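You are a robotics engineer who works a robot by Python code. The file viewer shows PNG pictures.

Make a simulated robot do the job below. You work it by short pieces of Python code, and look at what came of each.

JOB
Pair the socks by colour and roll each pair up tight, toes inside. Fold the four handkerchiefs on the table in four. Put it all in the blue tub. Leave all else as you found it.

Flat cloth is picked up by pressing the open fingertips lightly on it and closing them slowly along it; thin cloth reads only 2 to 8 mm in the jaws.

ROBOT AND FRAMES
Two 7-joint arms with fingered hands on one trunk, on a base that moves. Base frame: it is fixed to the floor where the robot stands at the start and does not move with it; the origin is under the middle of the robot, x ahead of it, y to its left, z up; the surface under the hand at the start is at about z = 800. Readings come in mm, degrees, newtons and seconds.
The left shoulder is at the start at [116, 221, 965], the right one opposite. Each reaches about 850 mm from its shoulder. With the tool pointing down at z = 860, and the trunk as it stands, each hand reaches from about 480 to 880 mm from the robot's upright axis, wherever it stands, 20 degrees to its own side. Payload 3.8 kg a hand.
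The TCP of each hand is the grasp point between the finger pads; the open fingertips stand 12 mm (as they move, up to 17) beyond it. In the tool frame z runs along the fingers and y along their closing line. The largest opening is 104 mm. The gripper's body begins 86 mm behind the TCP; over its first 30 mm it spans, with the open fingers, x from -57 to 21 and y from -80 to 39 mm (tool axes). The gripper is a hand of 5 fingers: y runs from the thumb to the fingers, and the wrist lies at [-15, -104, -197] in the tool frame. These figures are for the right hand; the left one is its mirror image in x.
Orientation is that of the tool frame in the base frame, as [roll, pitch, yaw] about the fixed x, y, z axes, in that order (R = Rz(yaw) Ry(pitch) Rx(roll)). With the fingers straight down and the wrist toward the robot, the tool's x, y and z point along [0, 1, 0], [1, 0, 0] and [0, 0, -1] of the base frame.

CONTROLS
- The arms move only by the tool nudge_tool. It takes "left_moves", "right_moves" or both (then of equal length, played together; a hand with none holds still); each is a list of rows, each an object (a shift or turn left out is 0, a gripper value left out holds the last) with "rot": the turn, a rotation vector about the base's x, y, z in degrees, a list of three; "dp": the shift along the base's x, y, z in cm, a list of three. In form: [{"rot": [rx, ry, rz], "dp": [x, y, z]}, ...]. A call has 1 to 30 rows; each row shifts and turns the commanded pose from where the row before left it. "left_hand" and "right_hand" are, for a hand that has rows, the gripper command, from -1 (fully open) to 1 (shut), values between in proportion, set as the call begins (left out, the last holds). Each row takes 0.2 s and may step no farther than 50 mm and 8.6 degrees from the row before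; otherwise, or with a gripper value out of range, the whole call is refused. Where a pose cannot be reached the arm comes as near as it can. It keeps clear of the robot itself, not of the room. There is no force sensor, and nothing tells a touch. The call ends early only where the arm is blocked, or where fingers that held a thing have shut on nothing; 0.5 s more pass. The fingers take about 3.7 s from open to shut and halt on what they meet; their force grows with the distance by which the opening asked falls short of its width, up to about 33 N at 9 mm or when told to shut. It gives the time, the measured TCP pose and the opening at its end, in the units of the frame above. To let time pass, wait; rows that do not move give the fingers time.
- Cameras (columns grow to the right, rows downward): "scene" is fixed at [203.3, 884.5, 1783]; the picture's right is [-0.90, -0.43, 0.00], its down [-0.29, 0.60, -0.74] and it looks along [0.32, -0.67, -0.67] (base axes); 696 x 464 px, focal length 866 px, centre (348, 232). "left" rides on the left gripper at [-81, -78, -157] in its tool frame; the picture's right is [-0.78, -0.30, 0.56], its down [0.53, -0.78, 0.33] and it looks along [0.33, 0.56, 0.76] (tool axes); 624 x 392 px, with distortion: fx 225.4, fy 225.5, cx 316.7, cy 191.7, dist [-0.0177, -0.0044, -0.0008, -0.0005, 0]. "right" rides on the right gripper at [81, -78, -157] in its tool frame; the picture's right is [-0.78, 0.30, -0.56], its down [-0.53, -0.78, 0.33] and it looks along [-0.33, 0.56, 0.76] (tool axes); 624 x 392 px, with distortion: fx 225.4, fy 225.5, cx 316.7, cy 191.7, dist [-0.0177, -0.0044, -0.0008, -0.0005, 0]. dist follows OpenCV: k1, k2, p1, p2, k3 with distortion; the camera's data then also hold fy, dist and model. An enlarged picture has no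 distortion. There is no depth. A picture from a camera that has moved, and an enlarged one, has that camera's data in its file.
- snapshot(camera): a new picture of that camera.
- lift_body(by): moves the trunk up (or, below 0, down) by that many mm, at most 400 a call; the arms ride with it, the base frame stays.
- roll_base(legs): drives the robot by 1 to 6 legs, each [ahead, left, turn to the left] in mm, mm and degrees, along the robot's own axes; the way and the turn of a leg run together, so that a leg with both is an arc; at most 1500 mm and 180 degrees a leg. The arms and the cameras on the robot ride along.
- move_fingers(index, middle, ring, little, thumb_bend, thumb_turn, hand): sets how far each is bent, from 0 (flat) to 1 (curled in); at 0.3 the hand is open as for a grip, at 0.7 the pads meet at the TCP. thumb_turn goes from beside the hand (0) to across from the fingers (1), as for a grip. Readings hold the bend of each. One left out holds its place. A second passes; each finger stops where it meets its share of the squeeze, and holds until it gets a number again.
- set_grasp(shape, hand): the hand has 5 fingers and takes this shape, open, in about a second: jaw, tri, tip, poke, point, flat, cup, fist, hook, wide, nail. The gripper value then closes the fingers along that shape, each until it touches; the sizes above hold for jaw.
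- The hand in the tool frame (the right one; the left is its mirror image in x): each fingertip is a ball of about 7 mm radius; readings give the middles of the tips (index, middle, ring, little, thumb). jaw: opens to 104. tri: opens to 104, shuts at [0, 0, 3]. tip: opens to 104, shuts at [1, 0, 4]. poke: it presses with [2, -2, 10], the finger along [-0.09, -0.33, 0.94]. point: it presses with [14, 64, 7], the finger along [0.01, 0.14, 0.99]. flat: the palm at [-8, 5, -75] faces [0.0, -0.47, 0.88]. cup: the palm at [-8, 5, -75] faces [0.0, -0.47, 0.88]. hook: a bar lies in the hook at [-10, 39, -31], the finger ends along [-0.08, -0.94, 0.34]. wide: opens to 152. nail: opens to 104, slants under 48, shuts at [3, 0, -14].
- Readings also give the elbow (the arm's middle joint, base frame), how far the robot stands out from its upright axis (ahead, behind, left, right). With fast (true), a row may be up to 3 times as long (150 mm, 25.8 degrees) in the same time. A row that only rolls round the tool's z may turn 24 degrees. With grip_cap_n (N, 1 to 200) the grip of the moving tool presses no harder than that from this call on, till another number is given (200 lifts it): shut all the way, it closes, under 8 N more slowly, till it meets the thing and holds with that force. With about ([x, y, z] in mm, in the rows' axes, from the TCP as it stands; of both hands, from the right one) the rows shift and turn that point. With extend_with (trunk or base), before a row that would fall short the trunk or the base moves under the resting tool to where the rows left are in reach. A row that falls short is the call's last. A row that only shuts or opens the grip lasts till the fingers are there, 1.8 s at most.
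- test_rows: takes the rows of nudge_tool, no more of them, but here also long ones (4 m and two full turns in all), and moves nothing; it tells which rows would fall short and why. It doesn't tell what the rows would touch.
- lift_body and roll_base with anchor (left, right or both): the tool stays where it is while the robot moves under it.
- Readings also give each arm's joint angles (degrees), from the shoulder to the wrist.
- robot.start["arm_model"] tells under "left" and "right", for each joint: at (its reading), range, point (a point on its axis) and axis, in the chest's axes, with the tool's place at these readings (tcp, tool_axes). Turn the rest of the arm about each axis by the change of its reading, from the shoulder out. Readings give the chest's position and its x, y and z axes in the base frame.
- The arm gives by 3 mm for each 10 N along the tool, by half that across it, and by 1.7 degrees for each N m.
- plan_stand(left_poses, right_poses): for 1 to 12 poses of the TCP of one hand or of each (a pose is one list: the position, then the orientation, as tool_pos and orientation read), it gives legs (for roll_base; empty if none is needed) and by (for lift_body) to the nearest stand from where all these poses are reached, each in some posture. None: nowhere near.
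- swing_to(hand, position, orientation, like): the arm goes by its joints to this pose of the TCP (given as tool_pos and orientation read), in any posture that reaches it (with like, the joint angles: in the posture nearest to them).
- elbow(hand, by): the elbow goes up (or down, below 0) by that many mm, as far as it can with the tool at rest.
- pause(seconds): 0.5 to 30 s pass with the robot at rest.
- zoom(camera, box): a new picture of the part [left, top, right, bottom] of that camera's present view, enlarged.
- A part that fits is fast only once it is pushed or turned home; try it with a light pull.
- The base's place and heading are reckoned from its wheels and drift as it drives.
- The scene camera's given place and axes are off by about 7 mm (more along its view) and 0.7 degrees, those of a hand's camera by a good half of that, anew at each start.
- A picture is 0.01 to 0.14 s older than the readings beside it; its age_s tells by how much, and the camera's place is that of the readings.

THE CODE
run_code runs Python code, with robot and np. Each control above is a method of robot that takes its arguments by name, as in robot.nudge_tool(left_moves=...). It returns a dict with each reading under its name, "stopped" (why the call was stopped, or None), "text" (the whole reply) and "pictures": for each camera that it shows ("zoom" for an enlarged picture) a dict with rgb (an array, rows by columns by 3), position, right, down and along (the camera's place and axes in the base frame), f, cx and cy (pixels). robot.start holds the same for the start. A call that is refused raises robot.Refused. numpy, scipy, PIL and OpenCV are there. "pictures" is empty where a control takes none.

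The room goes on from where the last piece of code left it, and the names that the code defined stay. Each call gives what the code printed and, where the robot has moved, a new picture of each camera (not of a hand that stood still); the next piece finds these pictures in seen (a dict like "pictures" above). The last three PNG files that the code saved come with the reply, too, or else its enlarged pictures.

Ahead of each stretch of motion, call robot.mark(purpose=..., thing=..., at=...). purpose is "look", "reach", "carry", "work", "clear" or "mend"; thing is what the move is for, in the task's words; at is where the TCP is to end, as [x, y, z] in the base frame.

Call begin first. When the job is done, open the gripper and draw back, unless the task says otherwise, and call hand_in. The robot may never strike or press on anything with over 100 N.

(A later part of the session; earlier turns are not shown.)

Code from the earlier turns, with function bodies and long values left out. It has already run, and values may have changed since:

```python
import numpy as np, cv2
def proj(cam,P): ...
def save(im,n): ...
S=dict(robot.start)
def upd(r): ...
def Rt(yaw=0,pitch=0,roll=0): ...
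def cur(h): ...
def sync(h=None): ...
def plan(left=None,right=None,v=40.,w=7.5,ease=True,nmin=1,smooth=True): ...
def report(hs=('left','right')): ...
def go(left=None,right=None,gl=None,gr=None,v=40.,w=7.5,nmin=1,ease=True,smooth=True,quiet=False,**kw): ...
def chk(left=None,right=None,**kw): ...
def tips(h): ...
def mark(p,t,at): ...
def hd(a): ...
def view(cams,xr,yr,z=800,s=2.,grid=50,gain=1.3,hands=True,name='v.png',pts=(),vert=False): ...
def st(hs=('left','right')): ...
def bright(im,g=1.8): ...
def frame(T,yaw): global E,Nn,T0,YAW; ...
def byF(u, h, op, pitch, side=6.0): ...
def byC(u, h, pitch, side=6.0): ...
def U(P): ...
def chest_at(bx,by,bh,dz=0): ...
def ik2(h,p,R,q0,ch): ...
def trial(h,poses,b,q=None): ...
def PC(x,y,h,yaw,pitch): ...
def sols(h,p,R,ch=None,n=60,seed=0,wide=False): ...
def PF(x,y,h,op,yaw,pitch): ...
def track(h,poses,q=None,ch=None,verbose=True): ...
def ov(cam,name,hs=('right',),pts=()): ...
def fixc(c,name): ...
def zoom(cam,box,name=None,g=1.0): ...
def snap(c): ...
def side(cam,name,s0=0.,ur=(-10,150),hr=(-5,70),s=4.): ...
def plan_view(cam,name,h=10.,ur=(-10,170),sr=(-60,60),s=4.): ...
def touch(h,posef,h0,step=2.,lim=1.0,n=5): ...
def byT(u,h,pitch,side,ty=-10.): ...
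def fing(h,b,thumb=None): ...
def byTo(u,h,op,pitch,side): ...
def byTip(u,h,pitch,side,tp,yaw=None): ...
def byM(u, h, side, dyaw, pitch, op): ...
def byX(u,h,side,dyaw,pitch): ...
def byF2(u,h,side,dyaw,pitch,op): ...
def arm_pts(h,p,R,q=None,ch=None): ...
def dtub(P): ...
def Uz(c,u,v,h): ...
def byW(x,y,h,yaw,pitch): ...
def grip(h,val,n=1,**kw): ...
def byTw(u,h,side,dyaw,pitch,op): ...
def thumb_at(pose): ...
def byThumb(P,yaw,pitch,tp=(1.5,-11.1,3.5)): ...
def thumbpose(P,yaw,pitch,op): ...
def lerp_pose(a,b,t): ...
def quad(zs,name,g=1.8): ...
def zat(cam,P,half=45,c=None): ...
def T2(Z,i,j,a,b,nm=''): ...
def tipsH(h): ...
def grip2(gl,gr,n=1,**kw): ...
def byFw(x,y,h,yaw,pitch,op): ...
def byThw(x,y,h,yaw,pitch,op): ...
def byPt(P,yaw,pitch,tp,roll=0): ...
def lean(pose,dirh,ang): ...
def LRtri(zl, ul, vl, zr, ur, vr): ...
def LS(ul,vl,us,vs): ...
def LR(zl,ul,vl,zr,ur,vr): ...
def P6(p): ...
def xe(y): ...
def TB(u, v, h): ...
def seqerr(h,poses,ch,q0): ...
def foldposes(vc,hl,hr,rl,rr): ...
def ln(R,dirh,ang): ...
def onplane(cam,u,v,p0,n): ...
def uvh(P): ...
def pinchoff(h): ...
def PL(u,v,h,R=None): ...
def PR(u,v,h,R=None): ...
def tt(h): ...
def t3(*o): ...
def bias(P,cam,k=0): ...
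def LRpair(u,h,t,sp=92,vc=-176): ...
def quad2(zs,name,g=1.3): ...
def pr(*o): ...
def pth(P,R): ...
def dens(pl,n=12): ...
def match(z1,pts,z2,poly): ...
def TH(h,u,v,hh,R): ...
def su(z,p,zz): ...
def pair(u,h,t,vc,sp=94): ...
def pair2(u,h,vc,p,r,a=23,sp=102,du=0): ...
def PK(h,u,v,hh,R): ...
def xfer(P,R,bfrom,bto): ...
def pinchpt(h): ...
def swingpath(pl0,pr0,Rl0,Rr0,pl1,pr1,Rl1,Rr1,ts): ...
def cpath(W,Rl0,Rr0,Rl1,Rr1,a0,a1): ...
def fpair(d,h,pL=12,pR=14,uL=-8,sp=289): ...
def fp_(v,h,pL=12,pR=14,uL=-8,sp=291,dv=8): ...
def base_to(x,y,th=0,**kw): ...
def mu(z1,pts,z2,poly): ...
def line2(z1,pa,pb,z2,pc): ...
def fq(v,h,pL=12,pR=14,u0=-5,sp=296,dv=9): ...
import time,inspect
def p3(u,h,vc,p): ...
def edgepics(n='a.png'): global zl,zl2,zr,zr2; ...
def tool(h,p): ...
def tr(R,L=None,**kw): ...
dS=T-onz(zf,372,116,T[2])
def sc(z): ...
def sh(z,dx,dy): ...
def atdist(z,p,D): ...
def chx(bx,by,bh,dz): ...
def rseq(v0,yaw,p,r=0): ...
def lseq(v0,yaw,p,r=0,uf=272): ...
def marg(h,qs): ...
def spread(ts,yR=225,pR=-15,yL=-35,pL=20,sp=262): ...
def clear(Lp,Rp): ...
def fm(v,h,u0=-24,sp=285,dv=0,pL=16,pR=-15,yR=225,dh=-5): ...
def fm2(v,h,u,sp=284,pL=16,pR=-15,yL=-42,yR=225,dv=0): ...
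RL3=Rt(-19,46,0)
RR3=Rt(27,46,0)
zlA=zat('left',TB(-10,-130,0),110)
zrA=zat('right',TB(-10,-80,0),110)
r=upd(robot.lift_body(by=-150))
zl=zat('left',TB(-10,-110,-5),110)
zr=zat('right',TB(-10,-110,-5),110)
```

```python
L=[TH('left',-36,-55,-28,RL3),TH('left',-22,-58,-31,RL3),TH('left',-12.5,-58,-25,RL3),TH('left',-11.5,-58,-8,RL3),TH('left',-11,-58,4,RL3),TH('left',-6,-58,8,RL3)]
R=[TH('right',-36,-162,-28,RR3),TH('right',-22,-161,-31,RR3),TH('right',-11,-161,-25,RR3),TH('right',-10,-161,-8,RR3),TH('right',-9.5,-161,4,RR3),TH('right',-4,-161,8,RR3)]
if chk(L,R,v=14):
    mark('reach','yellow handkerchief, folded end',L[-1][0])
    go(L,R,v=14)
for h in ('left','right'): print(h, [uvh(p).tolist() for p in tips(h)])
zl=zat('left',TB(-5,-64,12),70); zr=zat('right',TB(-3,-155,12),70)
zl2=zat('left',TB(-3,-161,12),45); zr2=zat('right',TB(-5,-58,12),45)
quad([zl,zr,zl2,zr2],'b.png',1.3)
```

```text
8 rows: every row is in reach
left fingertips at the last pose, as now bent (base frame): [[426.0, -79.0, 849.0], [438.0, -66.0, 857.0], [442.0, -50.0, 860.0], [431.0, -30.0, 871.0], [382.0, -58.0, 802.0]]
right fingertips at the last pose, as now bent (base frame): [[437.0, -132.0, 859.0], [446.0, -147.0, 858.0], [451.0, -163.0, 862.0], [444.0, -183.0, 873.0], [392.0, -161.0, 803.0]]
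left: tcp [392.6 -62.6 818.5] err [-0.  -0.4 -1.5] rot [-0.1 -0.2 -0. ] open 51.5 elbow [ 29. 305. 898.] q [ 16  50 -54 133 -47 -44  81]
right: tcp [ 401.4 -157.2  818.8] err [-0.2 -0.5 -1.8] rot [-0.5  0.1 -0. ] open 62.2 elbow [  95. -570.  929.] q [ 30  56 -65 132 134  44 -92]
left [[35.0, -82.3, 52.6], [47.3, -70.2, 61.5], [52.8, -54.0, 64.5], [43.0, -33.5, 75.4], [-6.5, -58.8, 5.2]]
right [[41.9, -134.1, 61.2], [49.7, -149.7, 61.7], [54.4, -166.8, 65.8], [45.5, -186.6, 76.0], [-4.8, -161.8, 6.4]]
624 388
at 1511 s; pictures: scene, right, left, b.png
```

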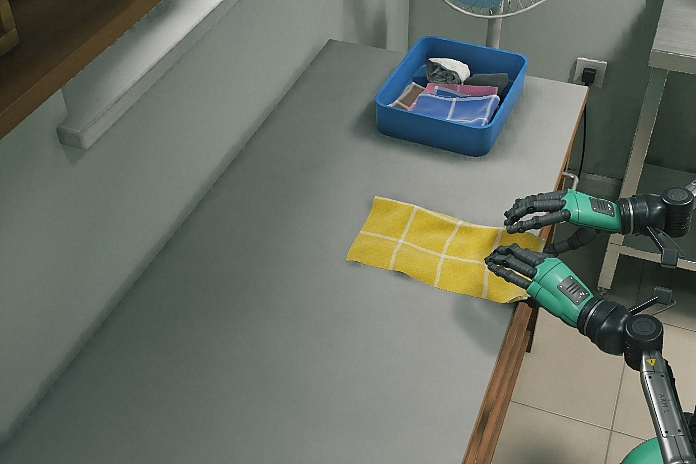

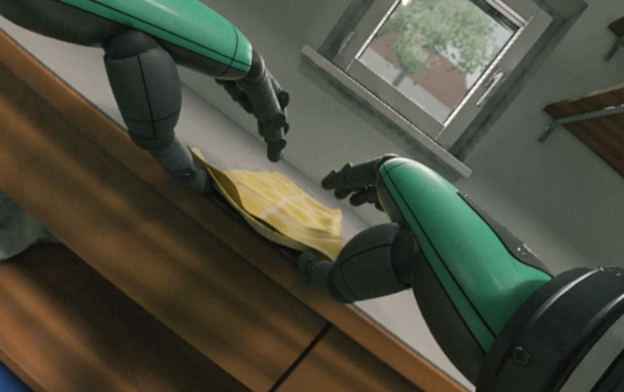

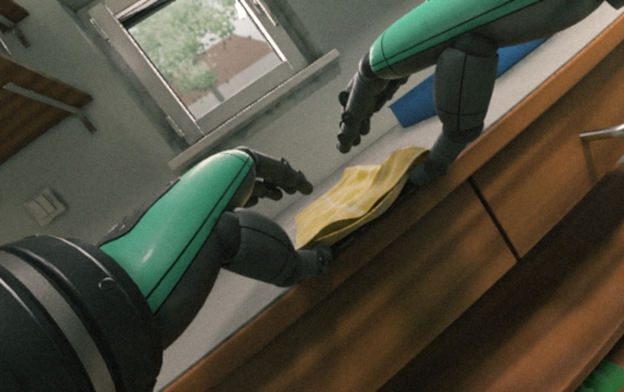

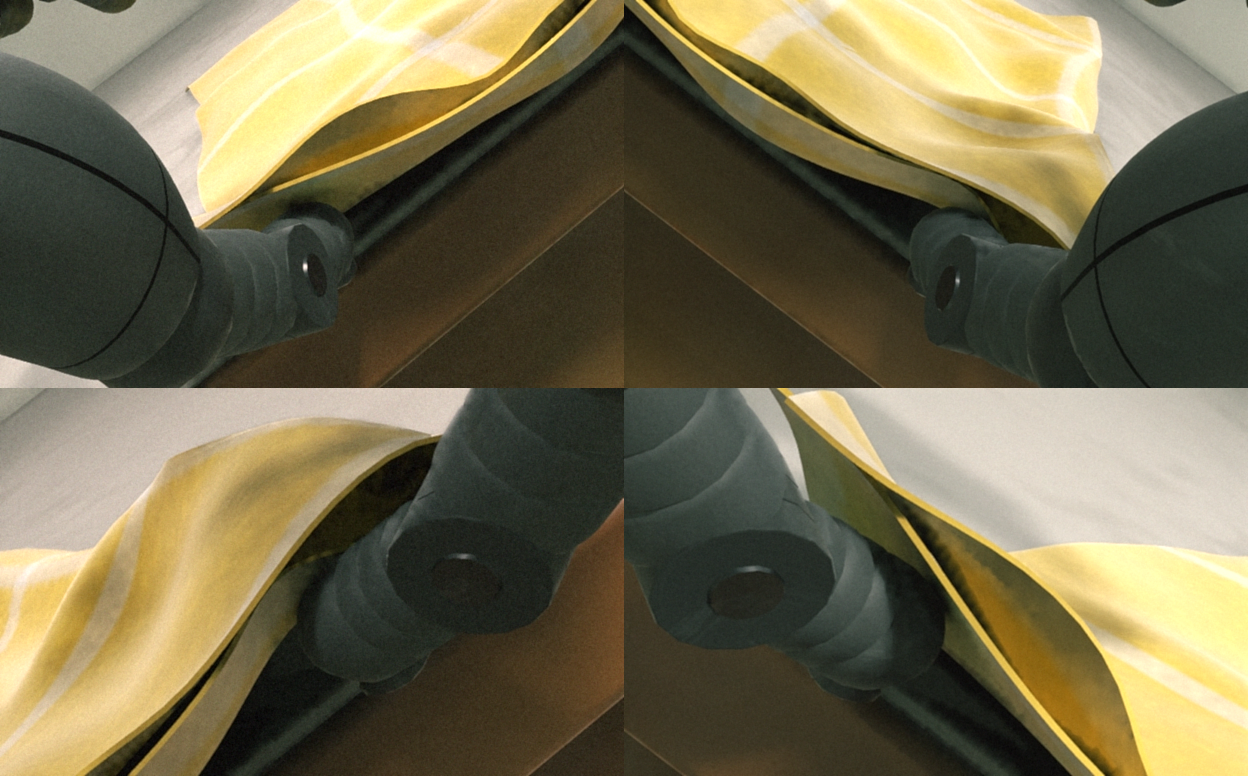

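```python
T=tips('right')[4]+[0,0,6]
zr=zat('right',T,35); zl2=zat('left',T,25); zs=sc(zat('scene',T-dS,30)); zl=zat('left',tips('left')[4]+[0,0,6],35)
quad([zr,zl2,zs,zl],'b.png',1.9)
for z in (zr,zl2): print(np.round(proj(z,tips('right')[4])))
```

```text
624 388
[282. 244.]
[361. 270.]
at 1511 s; pictures: b.png
```

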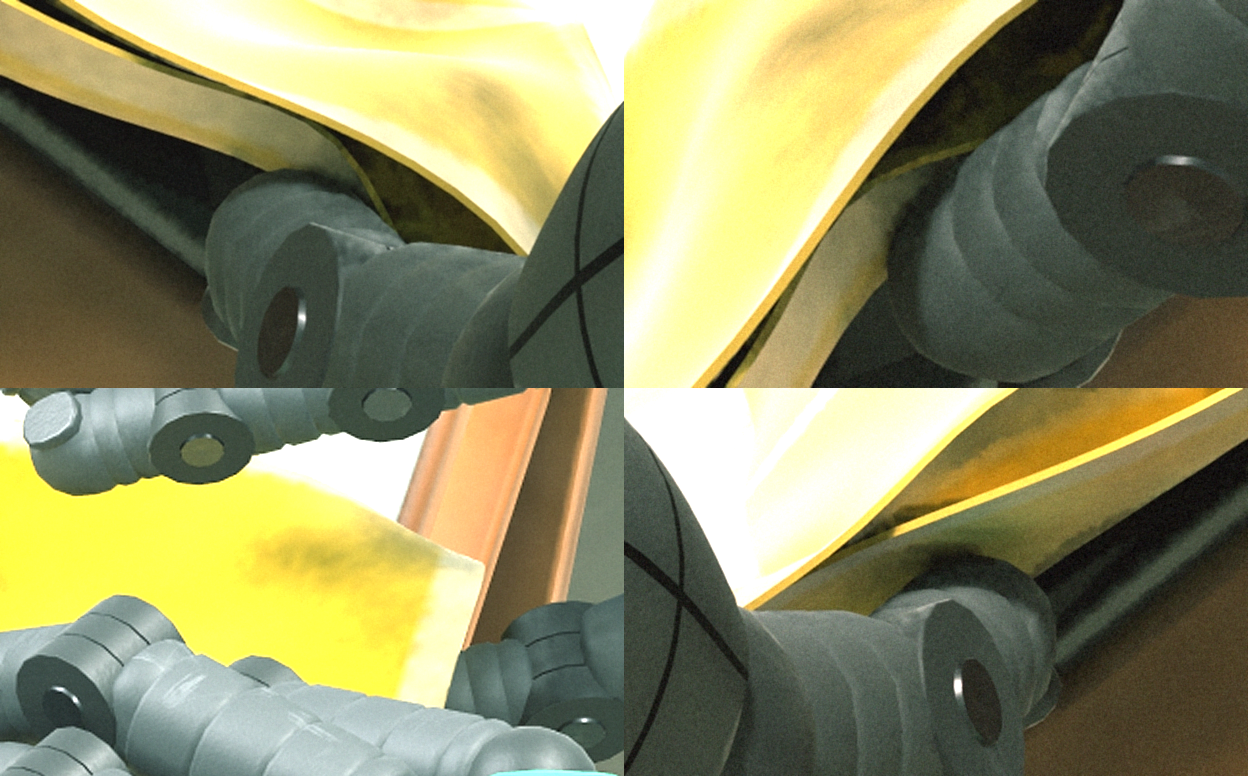

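```python
go([TH('left',-1,-58,10,RL3)],[TH('right',3,-160,9.5,RR3)],v=7)
zr0=zat('right',tips('right')[4]+[0,0,6],45); zl0=zat('left',tips('left')[4]+[0,0,6],45)
for h in ('right','left'):
    upd(robot.move_fingers(hand=h,index=.76,middle=.76,thumb_bend=.70))
upd(robot.pause(seconds=1.4))
report()
for h in ('left','right'): print(h, [uvh(p).tolist() for p in tips(h)],S[h+'_bend'])
zl=zat('left',pinchpt('left'),55); zr=zat('right',pinchpt('right'),55)
zl2=zat('left',pinchpt('right'),35); zr2=zat('right',pinchpt('left'),35)
quad([zl0,zr0],'a.png',1.5); quad([zl,zr,zl2,zr2],'b.png',1.5)
```

```text
left: tcp [398.  -61.8 820.3] err [ 0.4  0.1 -1.7] rot [-0.1 -0.2 -0. ] open 51.5 elbow [ 35. 307. 899.] q [ 18  50 -55 133 -46 -44  81]
right: tcp [ 408.9 -155.3  819.9] err [ 0.4 -0.1 -2.2] rot [-0.5  0.1 -0. ] open 62.2 elbow [ 100. -567.  927.] q [ 31  55 -65 131 136  44 -93]
left: tcp [397.9 -61.8 820. ] err [ 0.3  0.1 -2. ] rot [-0.1 -0.2 -0. ] open 1.7 elbow [ 35. 307. 899.] q [ 18  50 -55 132 -46 -44  81]
right: tcp [ 409.  -155.3  819.7] err [ 0.5 -0.1 -2.4] rot [-0.5  0.1 -0. ] open 1.0 elbow [  99. -567.  927.] q [ 31  55 -65 131 136  44 -93]
left [[2.5, -66.0, 23.6], [7.9, -50.1, 25.5], [58.2, -53.6, 66.0], [48.3, -33.0, 76.9], [2.3, -58.6, 10.1]] [0.74, 0.75, 0.3, 0.31, 0.68, 1.0]
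right [[10.7, -150.2, 23.3], [11.6, -167.5, 25.3], [62.1, -165.4, 66.7], [53.2, -185.2, 76.9], [6.9, -159.4, 10.6]] [0.73, 0.75, 0.3, 0.3, 0.69, 1.0]
624 388
624 388
at 1516 s; pictures: scene, right, left, a.png, b.png
```

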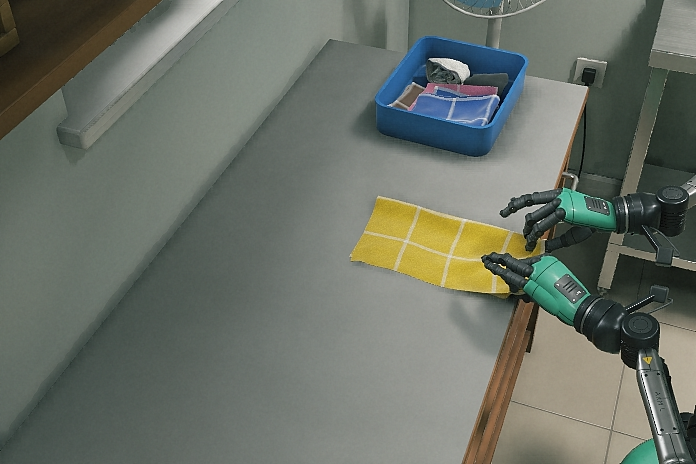

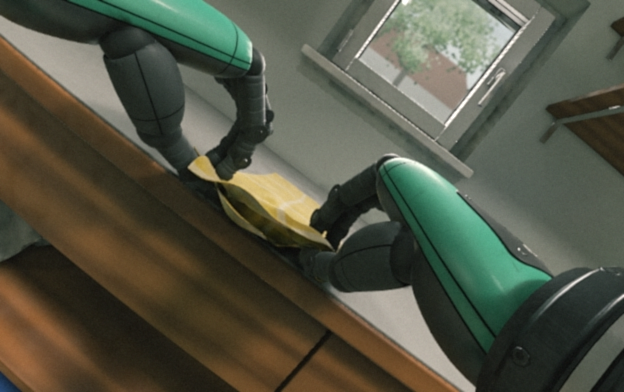

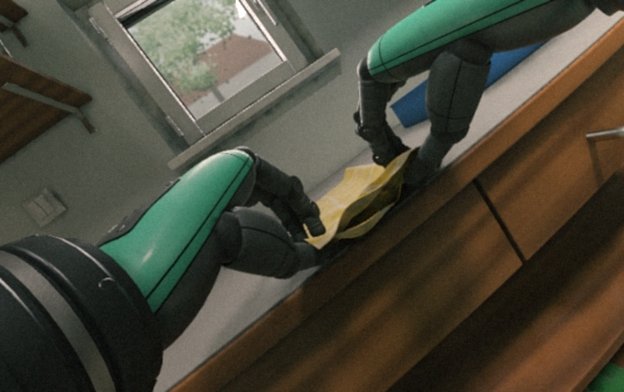

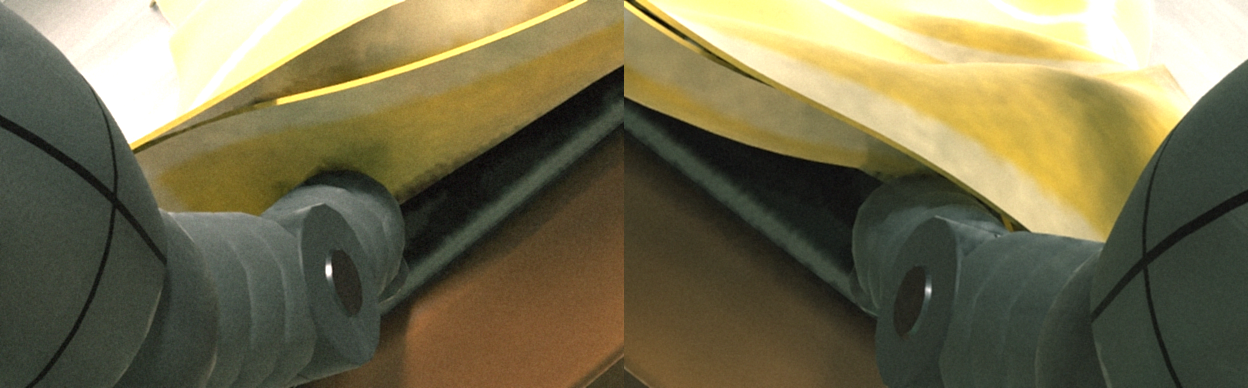

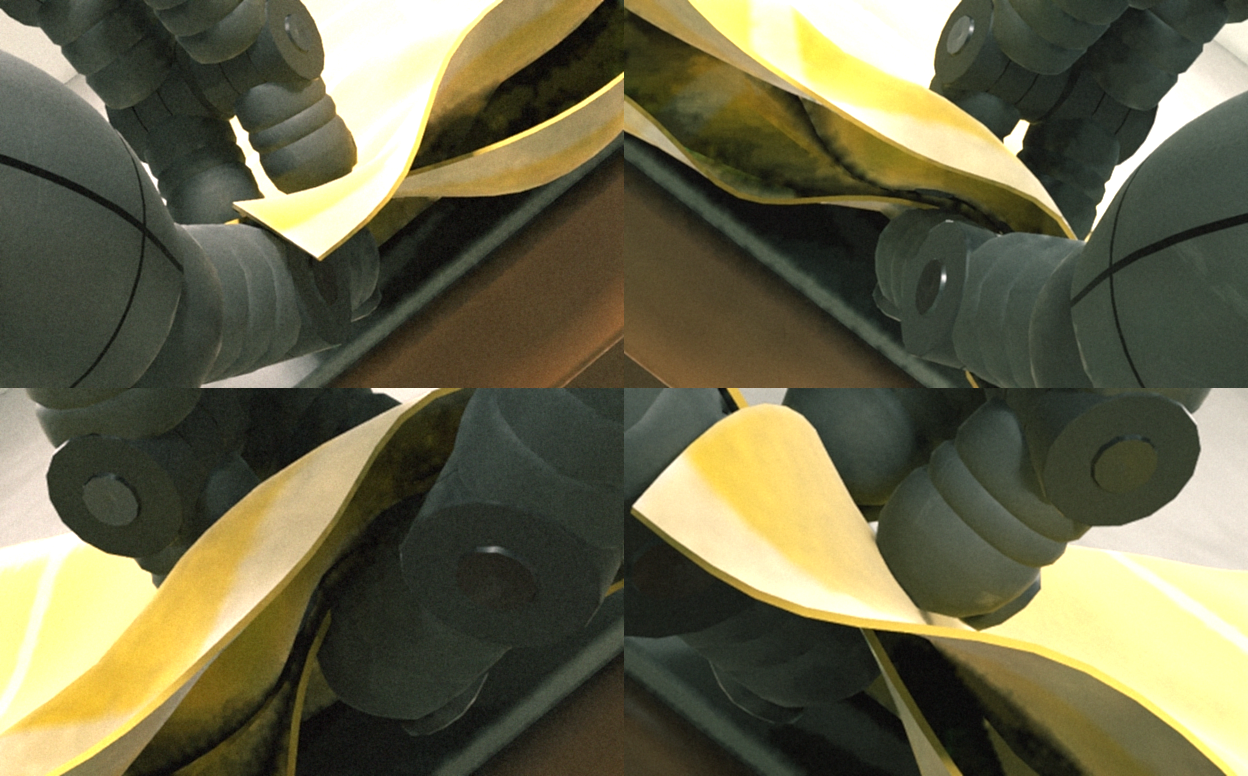

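```python
zs=sc(zat('scene',TB(120,-110,10),130)); save(bright(zs['rgb'],1.1),'a.png')
zs2=sc(zat('scene',TB(10,-70,10)-dS,40)); save(bright(zs2['rgb'],1.2),'b.png')
zl=zat('left',TB(10,-110,10),90); zr=zat('right',TB(10,-100,10),90); quad([zl,zr],'c.png',1.2)
```

```text
624 388
at 1516 s; pictures: a.png, b.png, c.png
```

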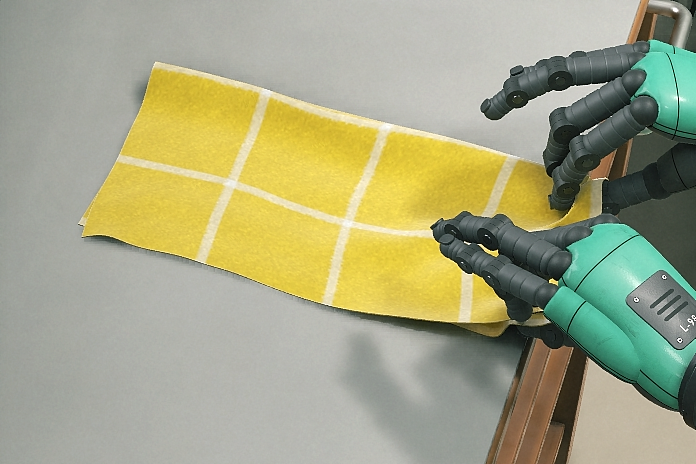

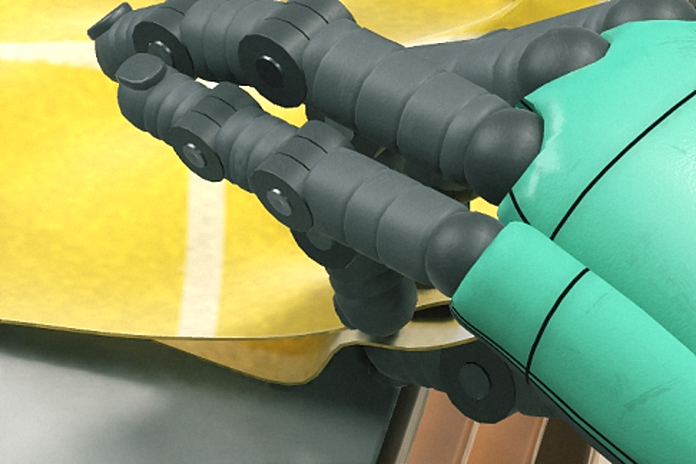

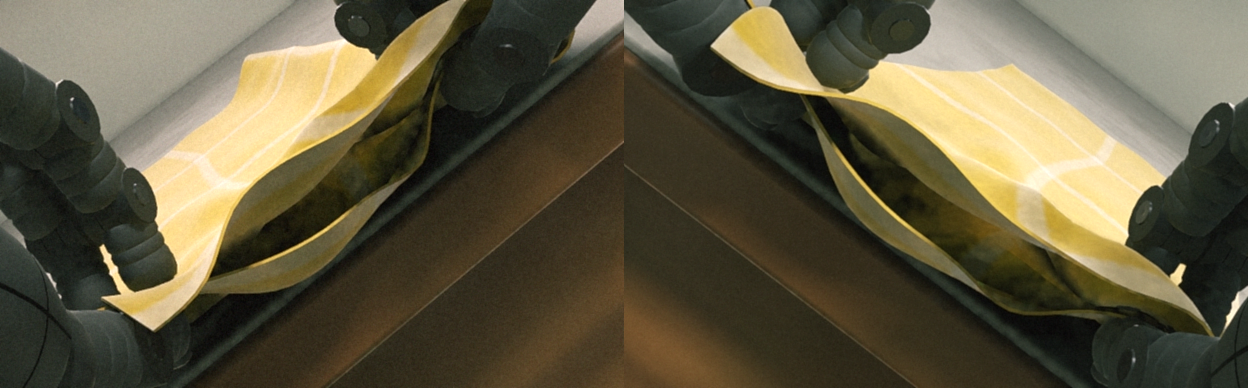

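```python
oL,oR=pinchoff('left'),pinchoff('right')
a,b=uvh(pinchpt('left')),uvh(pinchpt('right')); print(a,b)
vc=(a[1]+b[1])/2; sp0=a[1]-b[1]
W=[pair2(18,70,vc,44,0,23,sp0+1)]
L=[w[0] for w in W]; R=[w[1] for w in W]
mark('carry','yellow handkerchief',L[-1][0])
go(L,R,v=18)
zl=zat('left',TB(20,-110,50),100); zr=zat('right',TB(20,-100,50),100); quad([zl,zr],'c.png',1.3)
```

```text
[  2.4 -62.3  16.8] [   8.8 -154.8   17. ]
left: tcp [413.8 -60.6 870.7] err [ 0.2 -0.3 -2.2] rot [0.3 0.1 0.1] open 1.8 elbow [ 63. 311. 911.] q [ 26  51 -53 138 -28 -50  70]
right: tcp [ 418.8 -155.1  870.7] err [ 0.4  0.  -1.9] rot [-0.2 -0.1 -0. ] open 1.0 elbow [ 120. -572.  946.] q [  38   57  -63  137  153   47 -102]
624 388
at 1517 s; pictures: scene, right, left, c.png
```

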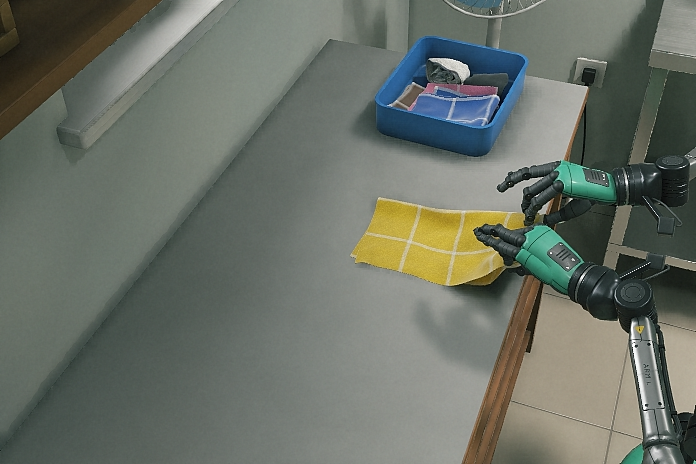

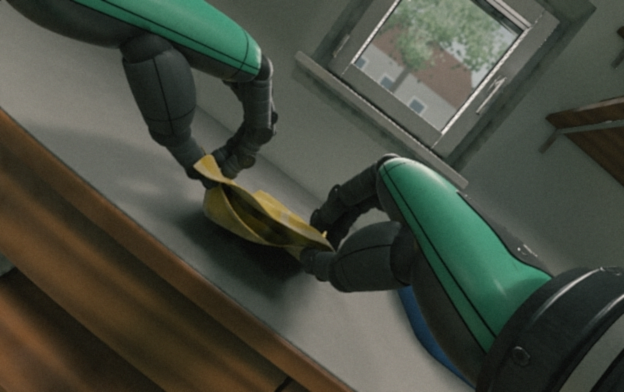

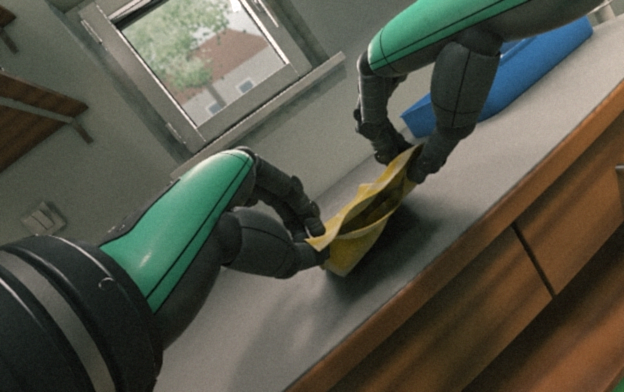

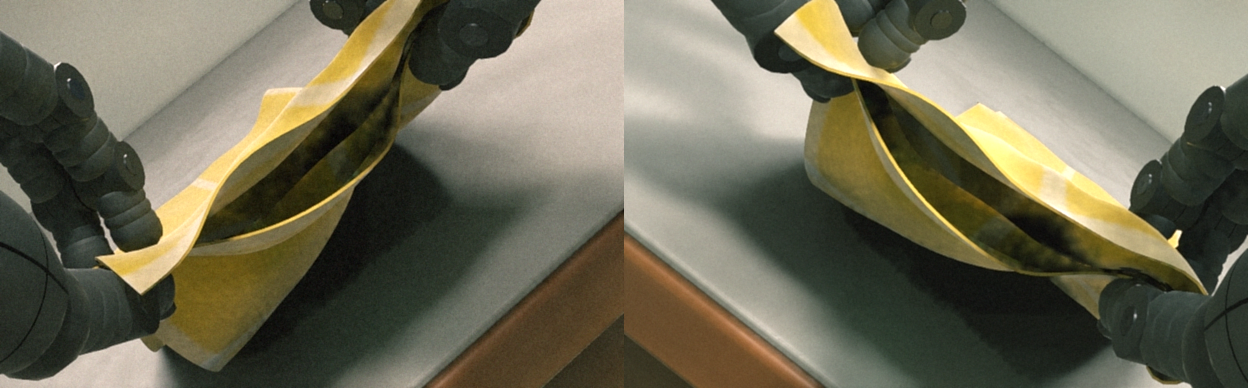

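```python
W=[pair2(70,172,vc,36,2,24,96),pair2(150,255,vc,26,5,25,99),pair2(196,315,vc,18,7,26,100),pair2(198,398,vc,12,8,26,100)]
L=[w[0] for w in W]; R=[w[1] for w in W]
chk(L,R,v=32)
print(S['right_joint angles'],S['left_joint angles'])
qR=np.array(S['right_joint angles'])
pl=plan(L,R,v=32); poses=[(p,r.as_matrix()) for p,r in zip(*pl['right'])]
es,qs=seqerr('right',poses,None,qR); print(np.round(es).astype(int)); print(np.round(qs[::2]).astype(int))
for q,el in sols('right',*cur('right'),n=30): print(np.round(q).astype(int),np.round(el))
```

```text
14 rows: right hand would fall short: row 3, 4, 5, 6, 7, 8, 9, 10, 11, 12, 13, 14 (row 3: joint 3, 5 at its end (1 is at the shoulder); short by 30.0 mm and 2.0 degrees; another posture of the arm reaches the last pose; with extend_with the robot looks for a place from which the rows are in reach)
left fingertips at the last pose, as now bent (base frame): [[591.0, -49.0, 1198.0], [597.0, -34.0, 1199.0], [661.0, -43.0, 1203.0], [661.0, -23.0, 1219.0], [583.0, -40.0, 1188.0]]
right fingertips at the last pose, as now bent (base frame): [[598.0, -138.0, 1197.0], [603.0, -155.0, 1200.0], [666.0, -138.0, 1205.0], [669.0, -157.0, 1220.0], [590.0, -150.0, 1190.0]]
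[38.5, 57.0, -63.2, 137.1, 152.7, 47.4, -102.0] [26.4, 51.1, -52.6, 137.9, -27.5, -49.7, 69.5]
[ 0  0  2 13 23 32 36 36 31  0  0  0  0  0  0]
[[  57   60  -82  137  151   52  -91]
 [ 130   45 -142  138  163   59  -56]
 [ 142   46 -146  134  163   44  -47]
 [ 150   42 -146  122  163   24  -37]
 [ 155   32 -146  106  163    2  -23]
 [ 125   40  -98   91   87  -42   33]
 [ 121   32  -84   76   92  -58   22]
 [ 122   25  -77   64   93  -69   17]]
[  9  39 -34 137 -16 -38  45] [  38. -516.  863.]
[  9  39 -34 137 -16 -38  45] [  38. -516.  863.]
[ 11  41 -36 137 -17 -39  49] [  46. -524.  870.]
[ 13  43 -38 137 -19 -40  52] [  53. -531.  876.]
[ 24  51 -49 137 -24 -43  67] [  89. -558.  911.]
[ 30  54 -54 137 -25 -45  71] [ 102. -565.  925.]
[ 42  58 -66 137 -28 -48  80] [ 125. -574.  953.]
[ 42  58 -67 137 -28 -48  81] [ 127. -575.  955.]
[ 51  59 -76 137 -29 -50  86] [ 142. -578.  973.]
[ 54  60 -78 137 -29 -51  87] [ 146. -579.  978.]
[ 62  60 -86 137 -29 -53  91] [ 158. -580.  994.]
[  79   59 -104  137  -30  -57  100] [ 183. -577. 1030.]
[ -13  -14  -12  137 -157   43  141] [ -75. -271.  832.]
[ -14  -20  -11  137 -155   45  134] [ -77. -244.  842.]
[  25   51  -49  137  156   44 -113] [  89. -558.  911.]
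[  33   55  -57  137  154   46 -106] [ 108. -568.  932.]
[ 48  59 -73 137 152  50 -96] [ 137. -577.  967.]
[ 65  60 -89 137 150  53 -87] [ 162. -580. 1000.]
[  79   59 -104  137  150   57  -80] [ 183. -577. 1030.]
[-59 141  34 137 153  71 -51] [ 253. -510. 1160.]
at 1517 s; pictures: scene
```

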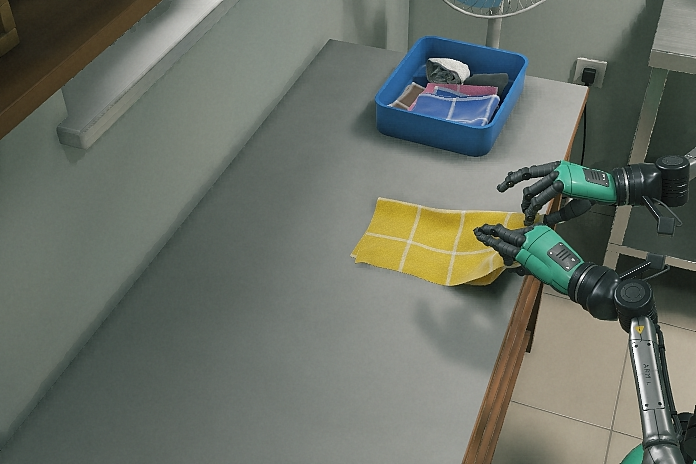

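```python
def lift(a,b):
    L=[];R=[]
    for (u,h,p,r,aa,sp),da,db in zip([(70,160,36,2,24,96),(140,235,26,5,25,99),(190,310,18,7,26,100),(198,398,12,8,26,100)],list(a)+[0],list(b)+[0]):
        L.append(PL(u,vc+sp/2,h,Rt(4-aa,p+db*.5,-r))); R.append(PR(u,vc-sp/2,h,Rt(4+aa+da,p+db,r)))
    return L,R
t0=time.time()
for a in ((15,20,15),(25,25,20),(35,30,20),(20,35,30)):
    for b in ((10,10,5),(25,25,10),(30,45,25)):
        L,R=lift(a,b); print(a,b,tr(R,None,v=32)[:150])
print(time.time()-t0)
```

```text
(15, 20, 15) (10, 10, 5) every row is in reach
(15, 20, 15) (25, 25, 10) every row is in reach
(15, 20, 15) (30, 45, 25) every row is in reach
(25, 25, 20) (10, 10, 5) every row is in reach
(25, 25, 20) (25, 25, 10) every row is in reach
(25, 25, 20) (30, 45, 25) every row is in reach
(35, 30, 20) (10, 10, 5) every row is in reach
(35, 30, 20) (25, 25, 10) every row is in reach
(35, 30, 20) (30, 45, 25) every row is in reach
(20, 35, 30) (10, 10, 5) every row is in reach
(20, 35, 30) (25, 25, 10) every row is in reach
(20, 35, 30) (30, 45, 25) every row is in reach
1.0841021537780762
at 1517 s; pictures: scene
```

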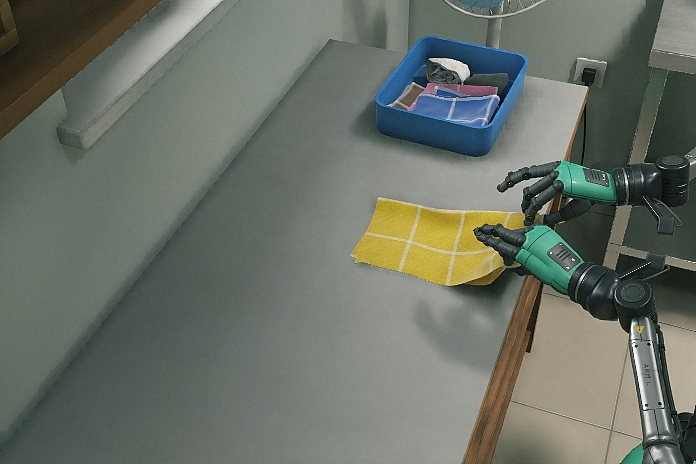

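```python
for a,b in (((15,20,15),(10,10,5)),((22,25,18),(12,14,8)),((30,30,20),(10,10,5))):
    L,R=lift(a,b); pl=plan(L,R,v=22,w=5); poses=[(p,r.as_matrix()) for p,r in zip(*pl['right'])]
    es,qs=seqerr('right',poses,None,qR); print(a,b,int(es.max()),np.round(abs(np.diff(qs,axis=0)).max(0)).astype(int),[np.round(q[4:6]).astype(int).tolist() for q in qs[::2]])
L,R=lift((25,27,18),(11,12,6))
print([clear(l,r).min() for l,r in zip(L,R)])
if chk(L,R,v=22,w=5):
    mark('carry','yellow handkerchief',L[-1][0])
    go(L,R,v=22,w=5)
```

```text
(15, 20, 15) (10, 10, 5) 0 [18  4 22  6 31 15 25] [[151, 52], [154, 47], [153, 35], [149, 22], [143, 12], [102, -10], [101, -30], [101, -45], [96, -56], [92, -67]]
(22, 25, 18) (12, 14, 8) 0 [17  4 15  5  9 10 12] [[151, 52], [151, 44], [145, 28], [129, 12], [118, 3], [111, -16], [104, -30], [101, -44], [95, -54], [91, -64], [90, -71]]
(30, 30, 20) (10, 10, 5) 1 [16  6 15  5 55 10 58] [[151, 52], [151, 44], [145, 28], [125, 10], [46, 7], [-1, 11], [-23, 20], [-26, 26], [-26, 33], [-23, 36], [-17, 42]]
[np.int64(96), np.int64(97), np.int64(98), np.int64(91)]
20 rows: every row is in reach
left fingertips at the last pose, as now bent (base frame): [[591.0, -49.0, 1198.0], [597.0, -34.0, 1199.0], [661.0, -43.0, 1203.0], [661.0, -23.0, 1219.0], [583.0, -40.0, 1188.0]]
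right fingertips at the last pose, as now bent (base frame): [[598.0, -139.0, 1197.0], [603.0, -155.0, 1200.0], [666.0, -139.0, 1204.0], [669.0, -157.0, 1220.0], [590.0, -150.0, 1189.0]]
left: tcp [ 595.9  -44.8 1194.7] err [ 0.8  0.5 -2. ] rot [ 0.1 -0.   0.1] open 1.8 elbow [ 277.  186. 1144.] q [105  20 -46  68  66 -84  18]
right: tcp [ 601.1 -144.1 1195.4] err [ 0.5  0.1 -2.3] rot [-0.3 -0.   0. ] open 0.8 elbow [ 230. -426. 1286.] q [ 145   23 -118   64  131  -51    9]
at 1522 s; pictures: scene, right, left
```

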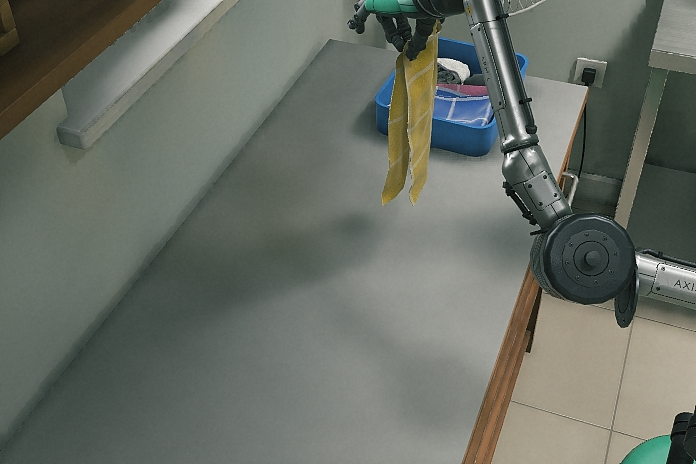

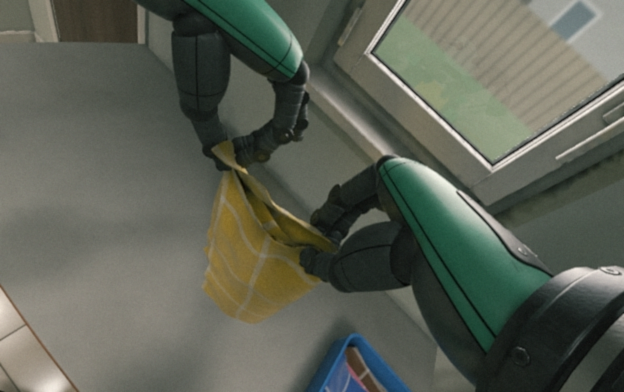

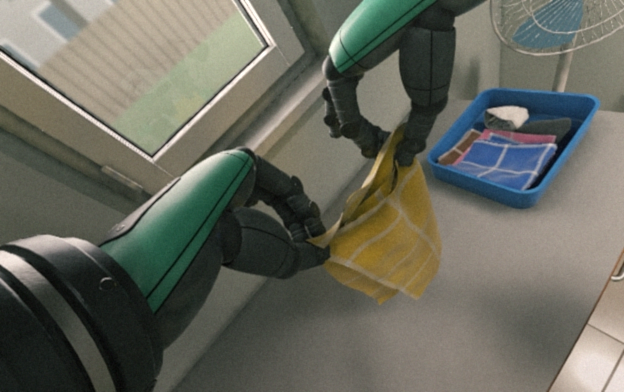

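```python
zs=sc(zat('scene',TB(200,-110,240),150)); save(bright(zs['rgb'],1.2),'a.png')
zl=zat('left',TB(200,-110,300),100); zr=zat('right',TB(200,-110,300),100); quad([zl,zr],'c.png',1.4)
```

```text
624 388
at 1522 s; pictures: a.png, c.png
```

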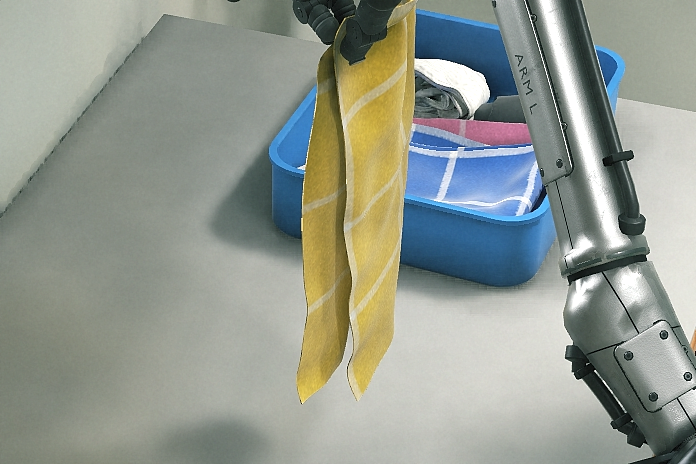

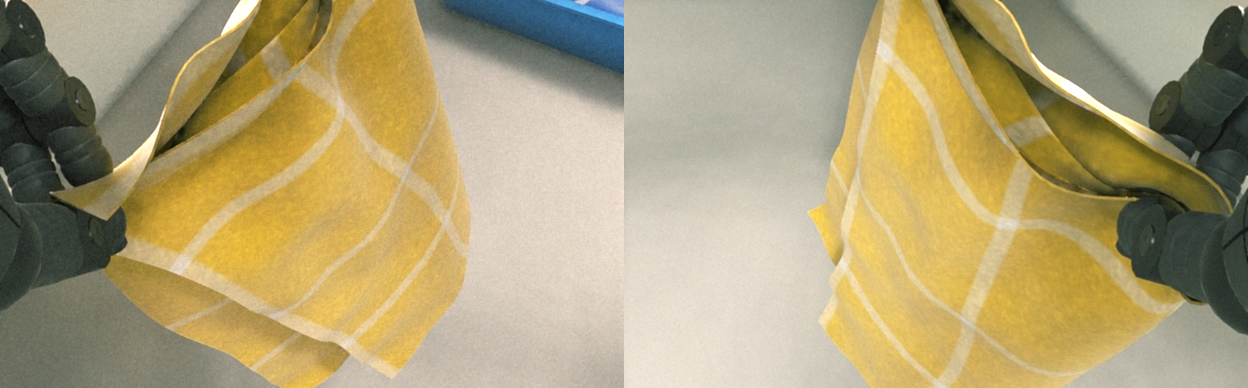

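```python
cl=snap('left'); cr=snap('right')
print([su(cl,p,797+95) for p in [(381,305),(417,299),(441,255)]],[su(cr,p,797+95) for p in [(203,287),(228,316),(255,323),(275,314)]])
mark('carry','yellow handkerchief to the tub',TB(268,-476,405))
base_to(15,-305,0)
print(uvh(pinchpt('left')),uvh(pinchpt('right')))
def p3(u,h,vc,p): return pair2(u,h,vc,p,8,26,101)
w=p3(272,412,-472,12)
if chk([w[0]],[w[1]],v=28):
    go([w[0]],[w[1]],v=28)
    for h in ('left','right'): upd(robot.move_fingers(hand=h,ring=0,little=0))
zl=zoom('left',[335,185,565,392]); zr=zoom('right',[90,235,320,392])
quad([zl,zr],'a.png',1.6)
zs=sc(zat('scene',TB(260,-490,120),90)); save(bright(zs['rgb'],1.2),'b.png')
```

```text
[array([235., -38.,  95.]), array([196., -88.,  95.]), array([ 209., -177.,   95.])] [array([195., -97.,  95.]), array([ 197., -163.,   95.]), array([ 223., -206.,   95.]), array([ 260., -222.,   95.])]
base [14.1, -304.8, 0.5] None
[ 258.2 -259.6  396.3] [ 255.2 -359.4  396. ]
7 rows: every row is in reach
left fingertips at the last pose, as now bent (base frame): [[690.0, -407.0, 1215.0], [696.0, -392.0, 1215.0], [760.0, -401.0, 1218.0], [760.0, -381.0, 1235.0], [682.0, -398.0, 1203.0]]
right fingertips at the last pose, as now bent (base frame): [[697.0, -499.0, 1214.0], [702.0, -515.0, 1216.0], [766.0, -498.0, 1220.0], [769.0, -516.0, 1236.0], [689.0, -510.0, 1205.0]]
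left: tcp [ 694.9 -402.2 1210.4] err [-0.2  0.8 -0.3] rot [-0.1  0.3 -0.2] open 1.8 elbow [ 341. -150. 1217.] q [122  -8 -60  30  70 -72  19]
right: tcp [ 700.9 -502.5 1211.7] err [ 0.3  0.4 -0. ] rot [-0.1  0.1  0.1] open 0.8 elbow [ 297. -654. 1255.] q [ 139   32 -113   47  136  -65  -16]
624 388
at 1530 s; pictures: scene, right, left, a.png, b.png
```

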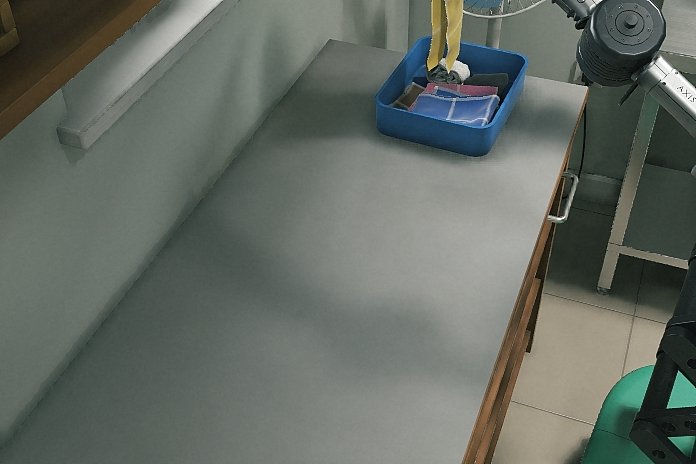

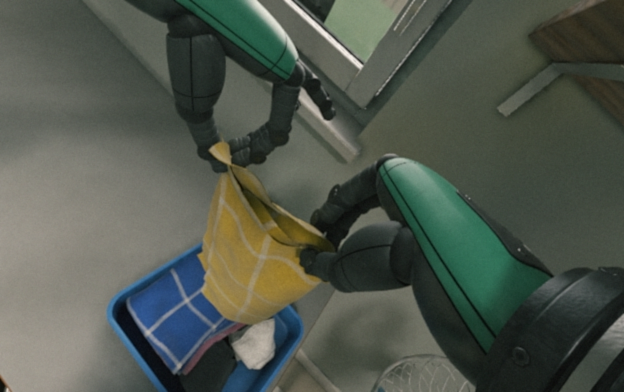

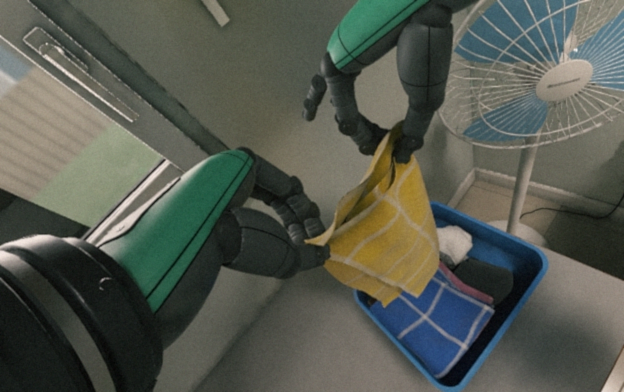

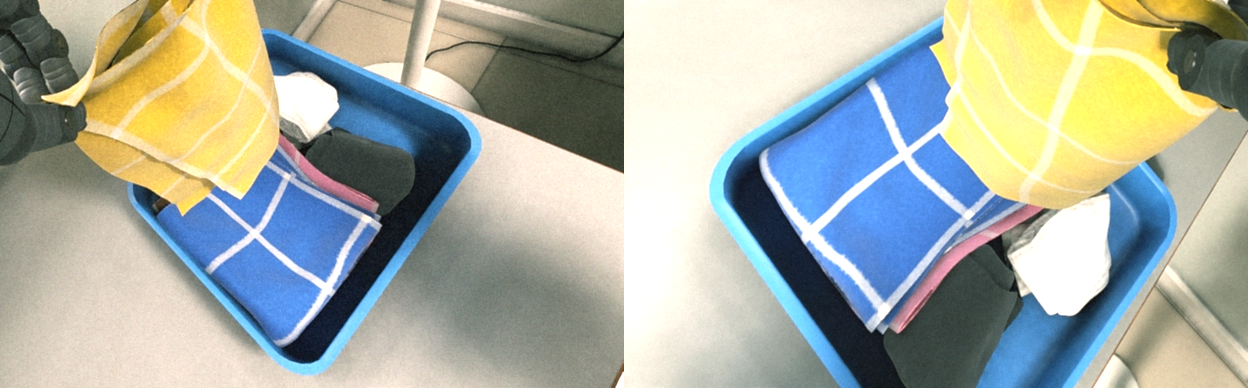

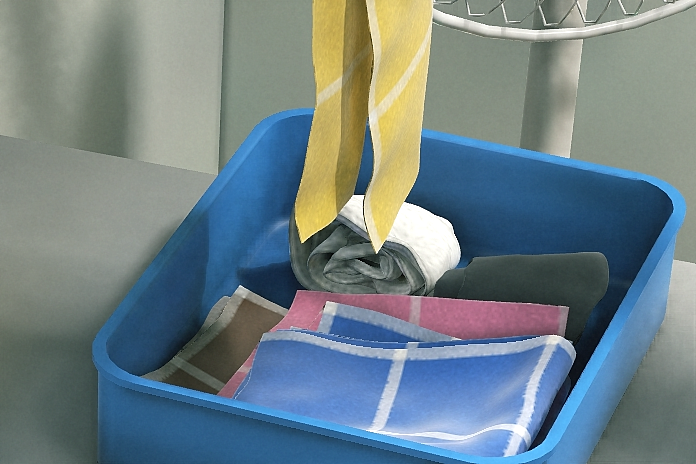

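```python
cl=snap('left'); cr=snap('right')
print('left cam rim', [su(cl,p,865) for p in [(355,297),(432,379),(470,382),(546,270),(436,202)]])
print('right cam rim', [su(cr,p,865) for p in [(196,247),(112,302),(107,322),(153,388),(304,338)]])
print('scene rim',[su(zs,p,865) for p in [(93,350),(120,383),(450,462),(686,215)]])
print('blue', [su(zl,p,797+50) for p in [(165,215),(282,345),(380,225)]],[su(zr,p,797+50) for p in [(138,153),(250,330)]])
print('far corner',t3((zl,181,214),(zs,302,243)),t3((zr,306,46),(zs,302,243)),t3((zl,181,214),(zr,306,46)))
print('near corner',t3((zl,241,198),(zs,377,253)),t3((zr,316,130),(zs,377,253)),t3((zl,241,198),(zr,316,130)))
for hh in (105,120): print(hh,'L',[su(zl,p,797+hh) for p in [(181,214),(241,198),(278,140)]],'R',[su(zr,p,797+hh) for p in [(306,46),(316,130),(365,187),(400,202),(440,209),(485,190)]])
```

```text
left cam rim [array([ 372., -373.,   68.]), array([ 190., -373.,   68.]), array([ 153., -411.,   68.]), array([ 156., -624.,   68.]), array([ 368., -652.,   68.])]
right cam rim [array([ 313., -381.,   68.]), array([ 163., -386.,   68.]), array([ 145., -408.,   68.]), array([ 143., -530.,   68.]), array([ 362., -670.,   68.])]
scene rim [array([ 363., -396.,   68.]), array([ 340., -374.,   68.]), array([ 173., -368.,   68.]), array([ 120., -624.,   68.])]
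blue [array([ 334., -387.,   50.]), array([ 186., -381.,   50.]), array([ 181., -524.,   50.])] [array([ 181., -391.,   50.]), array([ 174., -538.,   50.])]
far corner (array([ 275.2, -407.2,  147.8]), np.float64(12.8)) (array([ 273.7, -414.7,  141.8]), np.float64(8.9)) (array([ 297.1, -404.6,  109.2]), np.float64(4.2))
near corner (array([ 252.2, -456.7,  118. ]), np.float64(13.4)) (array([ 251.4, -465.5,  111.7]), np.float64(10.2)) (array([ 275.2, -459. ,   68.9]), np.float64(3.3))
105 L [array([ 303., -404.,  105.]), array([ 269., -456.,  105.]), array([ 275., -526.,  105.])] R [array([ 294., -404.,  105.]), array([ 263., -464.,  105.]), array([ 265., -520.,  105.]), array([ 277., -546.,  105.]), array([ 295., -572.,  105.]), array([ 330., -589.,  105.])]
120 L [array([ 298., -404.,  120.]), array([ 266., -456.,  120.]), array([ 271., -523.,  120.])] R [array([ 290., -408.,  120.]), array([ 260., -465.,  120.]), array([ 262., -520.,  120.]), array([ 273., -545.,  120.]), array([ 290., -570.,  120.]), array([ 324., -586.,  120.])]
at 1530 s; pictures: none, as the robot has not moved
```

```python
def p4(u,h,vc,p,dh=0,sp=101,yaw=0,rl=-8,rr=8):
    d=np.sqrt(sp**2-dh**2)/2; c,s=np.cos(np.radians(yaw)),np.sin(np.radians(yaw))
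    return PL(u-d*s,vc+d*c,h-dh/2,Rt(-22+yaw,p,rl)),PR(u+d*s,vc-d*c,h+dh/2,Rt(30+yaw,p,rr))
w=p4(272,412,-452,12,dh=30,rl=-16,rr=0)
print(clear(*w).min())
if chk([w[0]],[w[1]],v=10):
    mark('mend','yellow handkerchief, line up its layers',w[0][0])
    go([w[0]],[w[1]],v=10)
    upd(robot.pause(seconds=2))
def tubpics():
    global zl,zr,zs
    zl=zat('left',TB(260,-490,110),115); zr=zat('right',TB(260,-490,110),115)
    zs=sc(zat('scene',TB(260,-490,120),90)); quad([zl,zr,zs],'a.png',1.5)
tubpics()
```

```text
92
4 rows: every row is in reach
left fingertips at the last pose, as now bent (base frame): [[689.0, -389.0, 1200.0], [695.0, -374.0, 1198.0], [793.0, -386.0, 1229.0], [770.0, -359.0, 1218.0], [681.0, -381.0, 1188.0]]
right fingertips at the last pose, as now bent (base frame): [[695.0, -476.0, 1228.0], [700.0, -492.0, 1232.0], [788.0, -467.0, 1262.0], [769.0, -496.0, 1260.0], [687.0, -488.0, 1220.0]]
left: tcp [ 693.8 -386.3 1194.8] err [-0.1 -1.  -0.6] rot [ 0.2 -0.  -0. ] open 1.6 elbow [ 358. -101. 1193.] q [116   1 -61  43  75 -70  23]
right: tcp [ 698.6 -480.7 1226.9] err [-0.2 -0.3 -0.2] rot [-0.1  0.   0.1] open 0.8 elbow [ 288. -646. 1274.] q [ 144   30 -116   52  129  -61  -11]
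624 388
at 1533 s; pictures: scene, right, left, a.png
```

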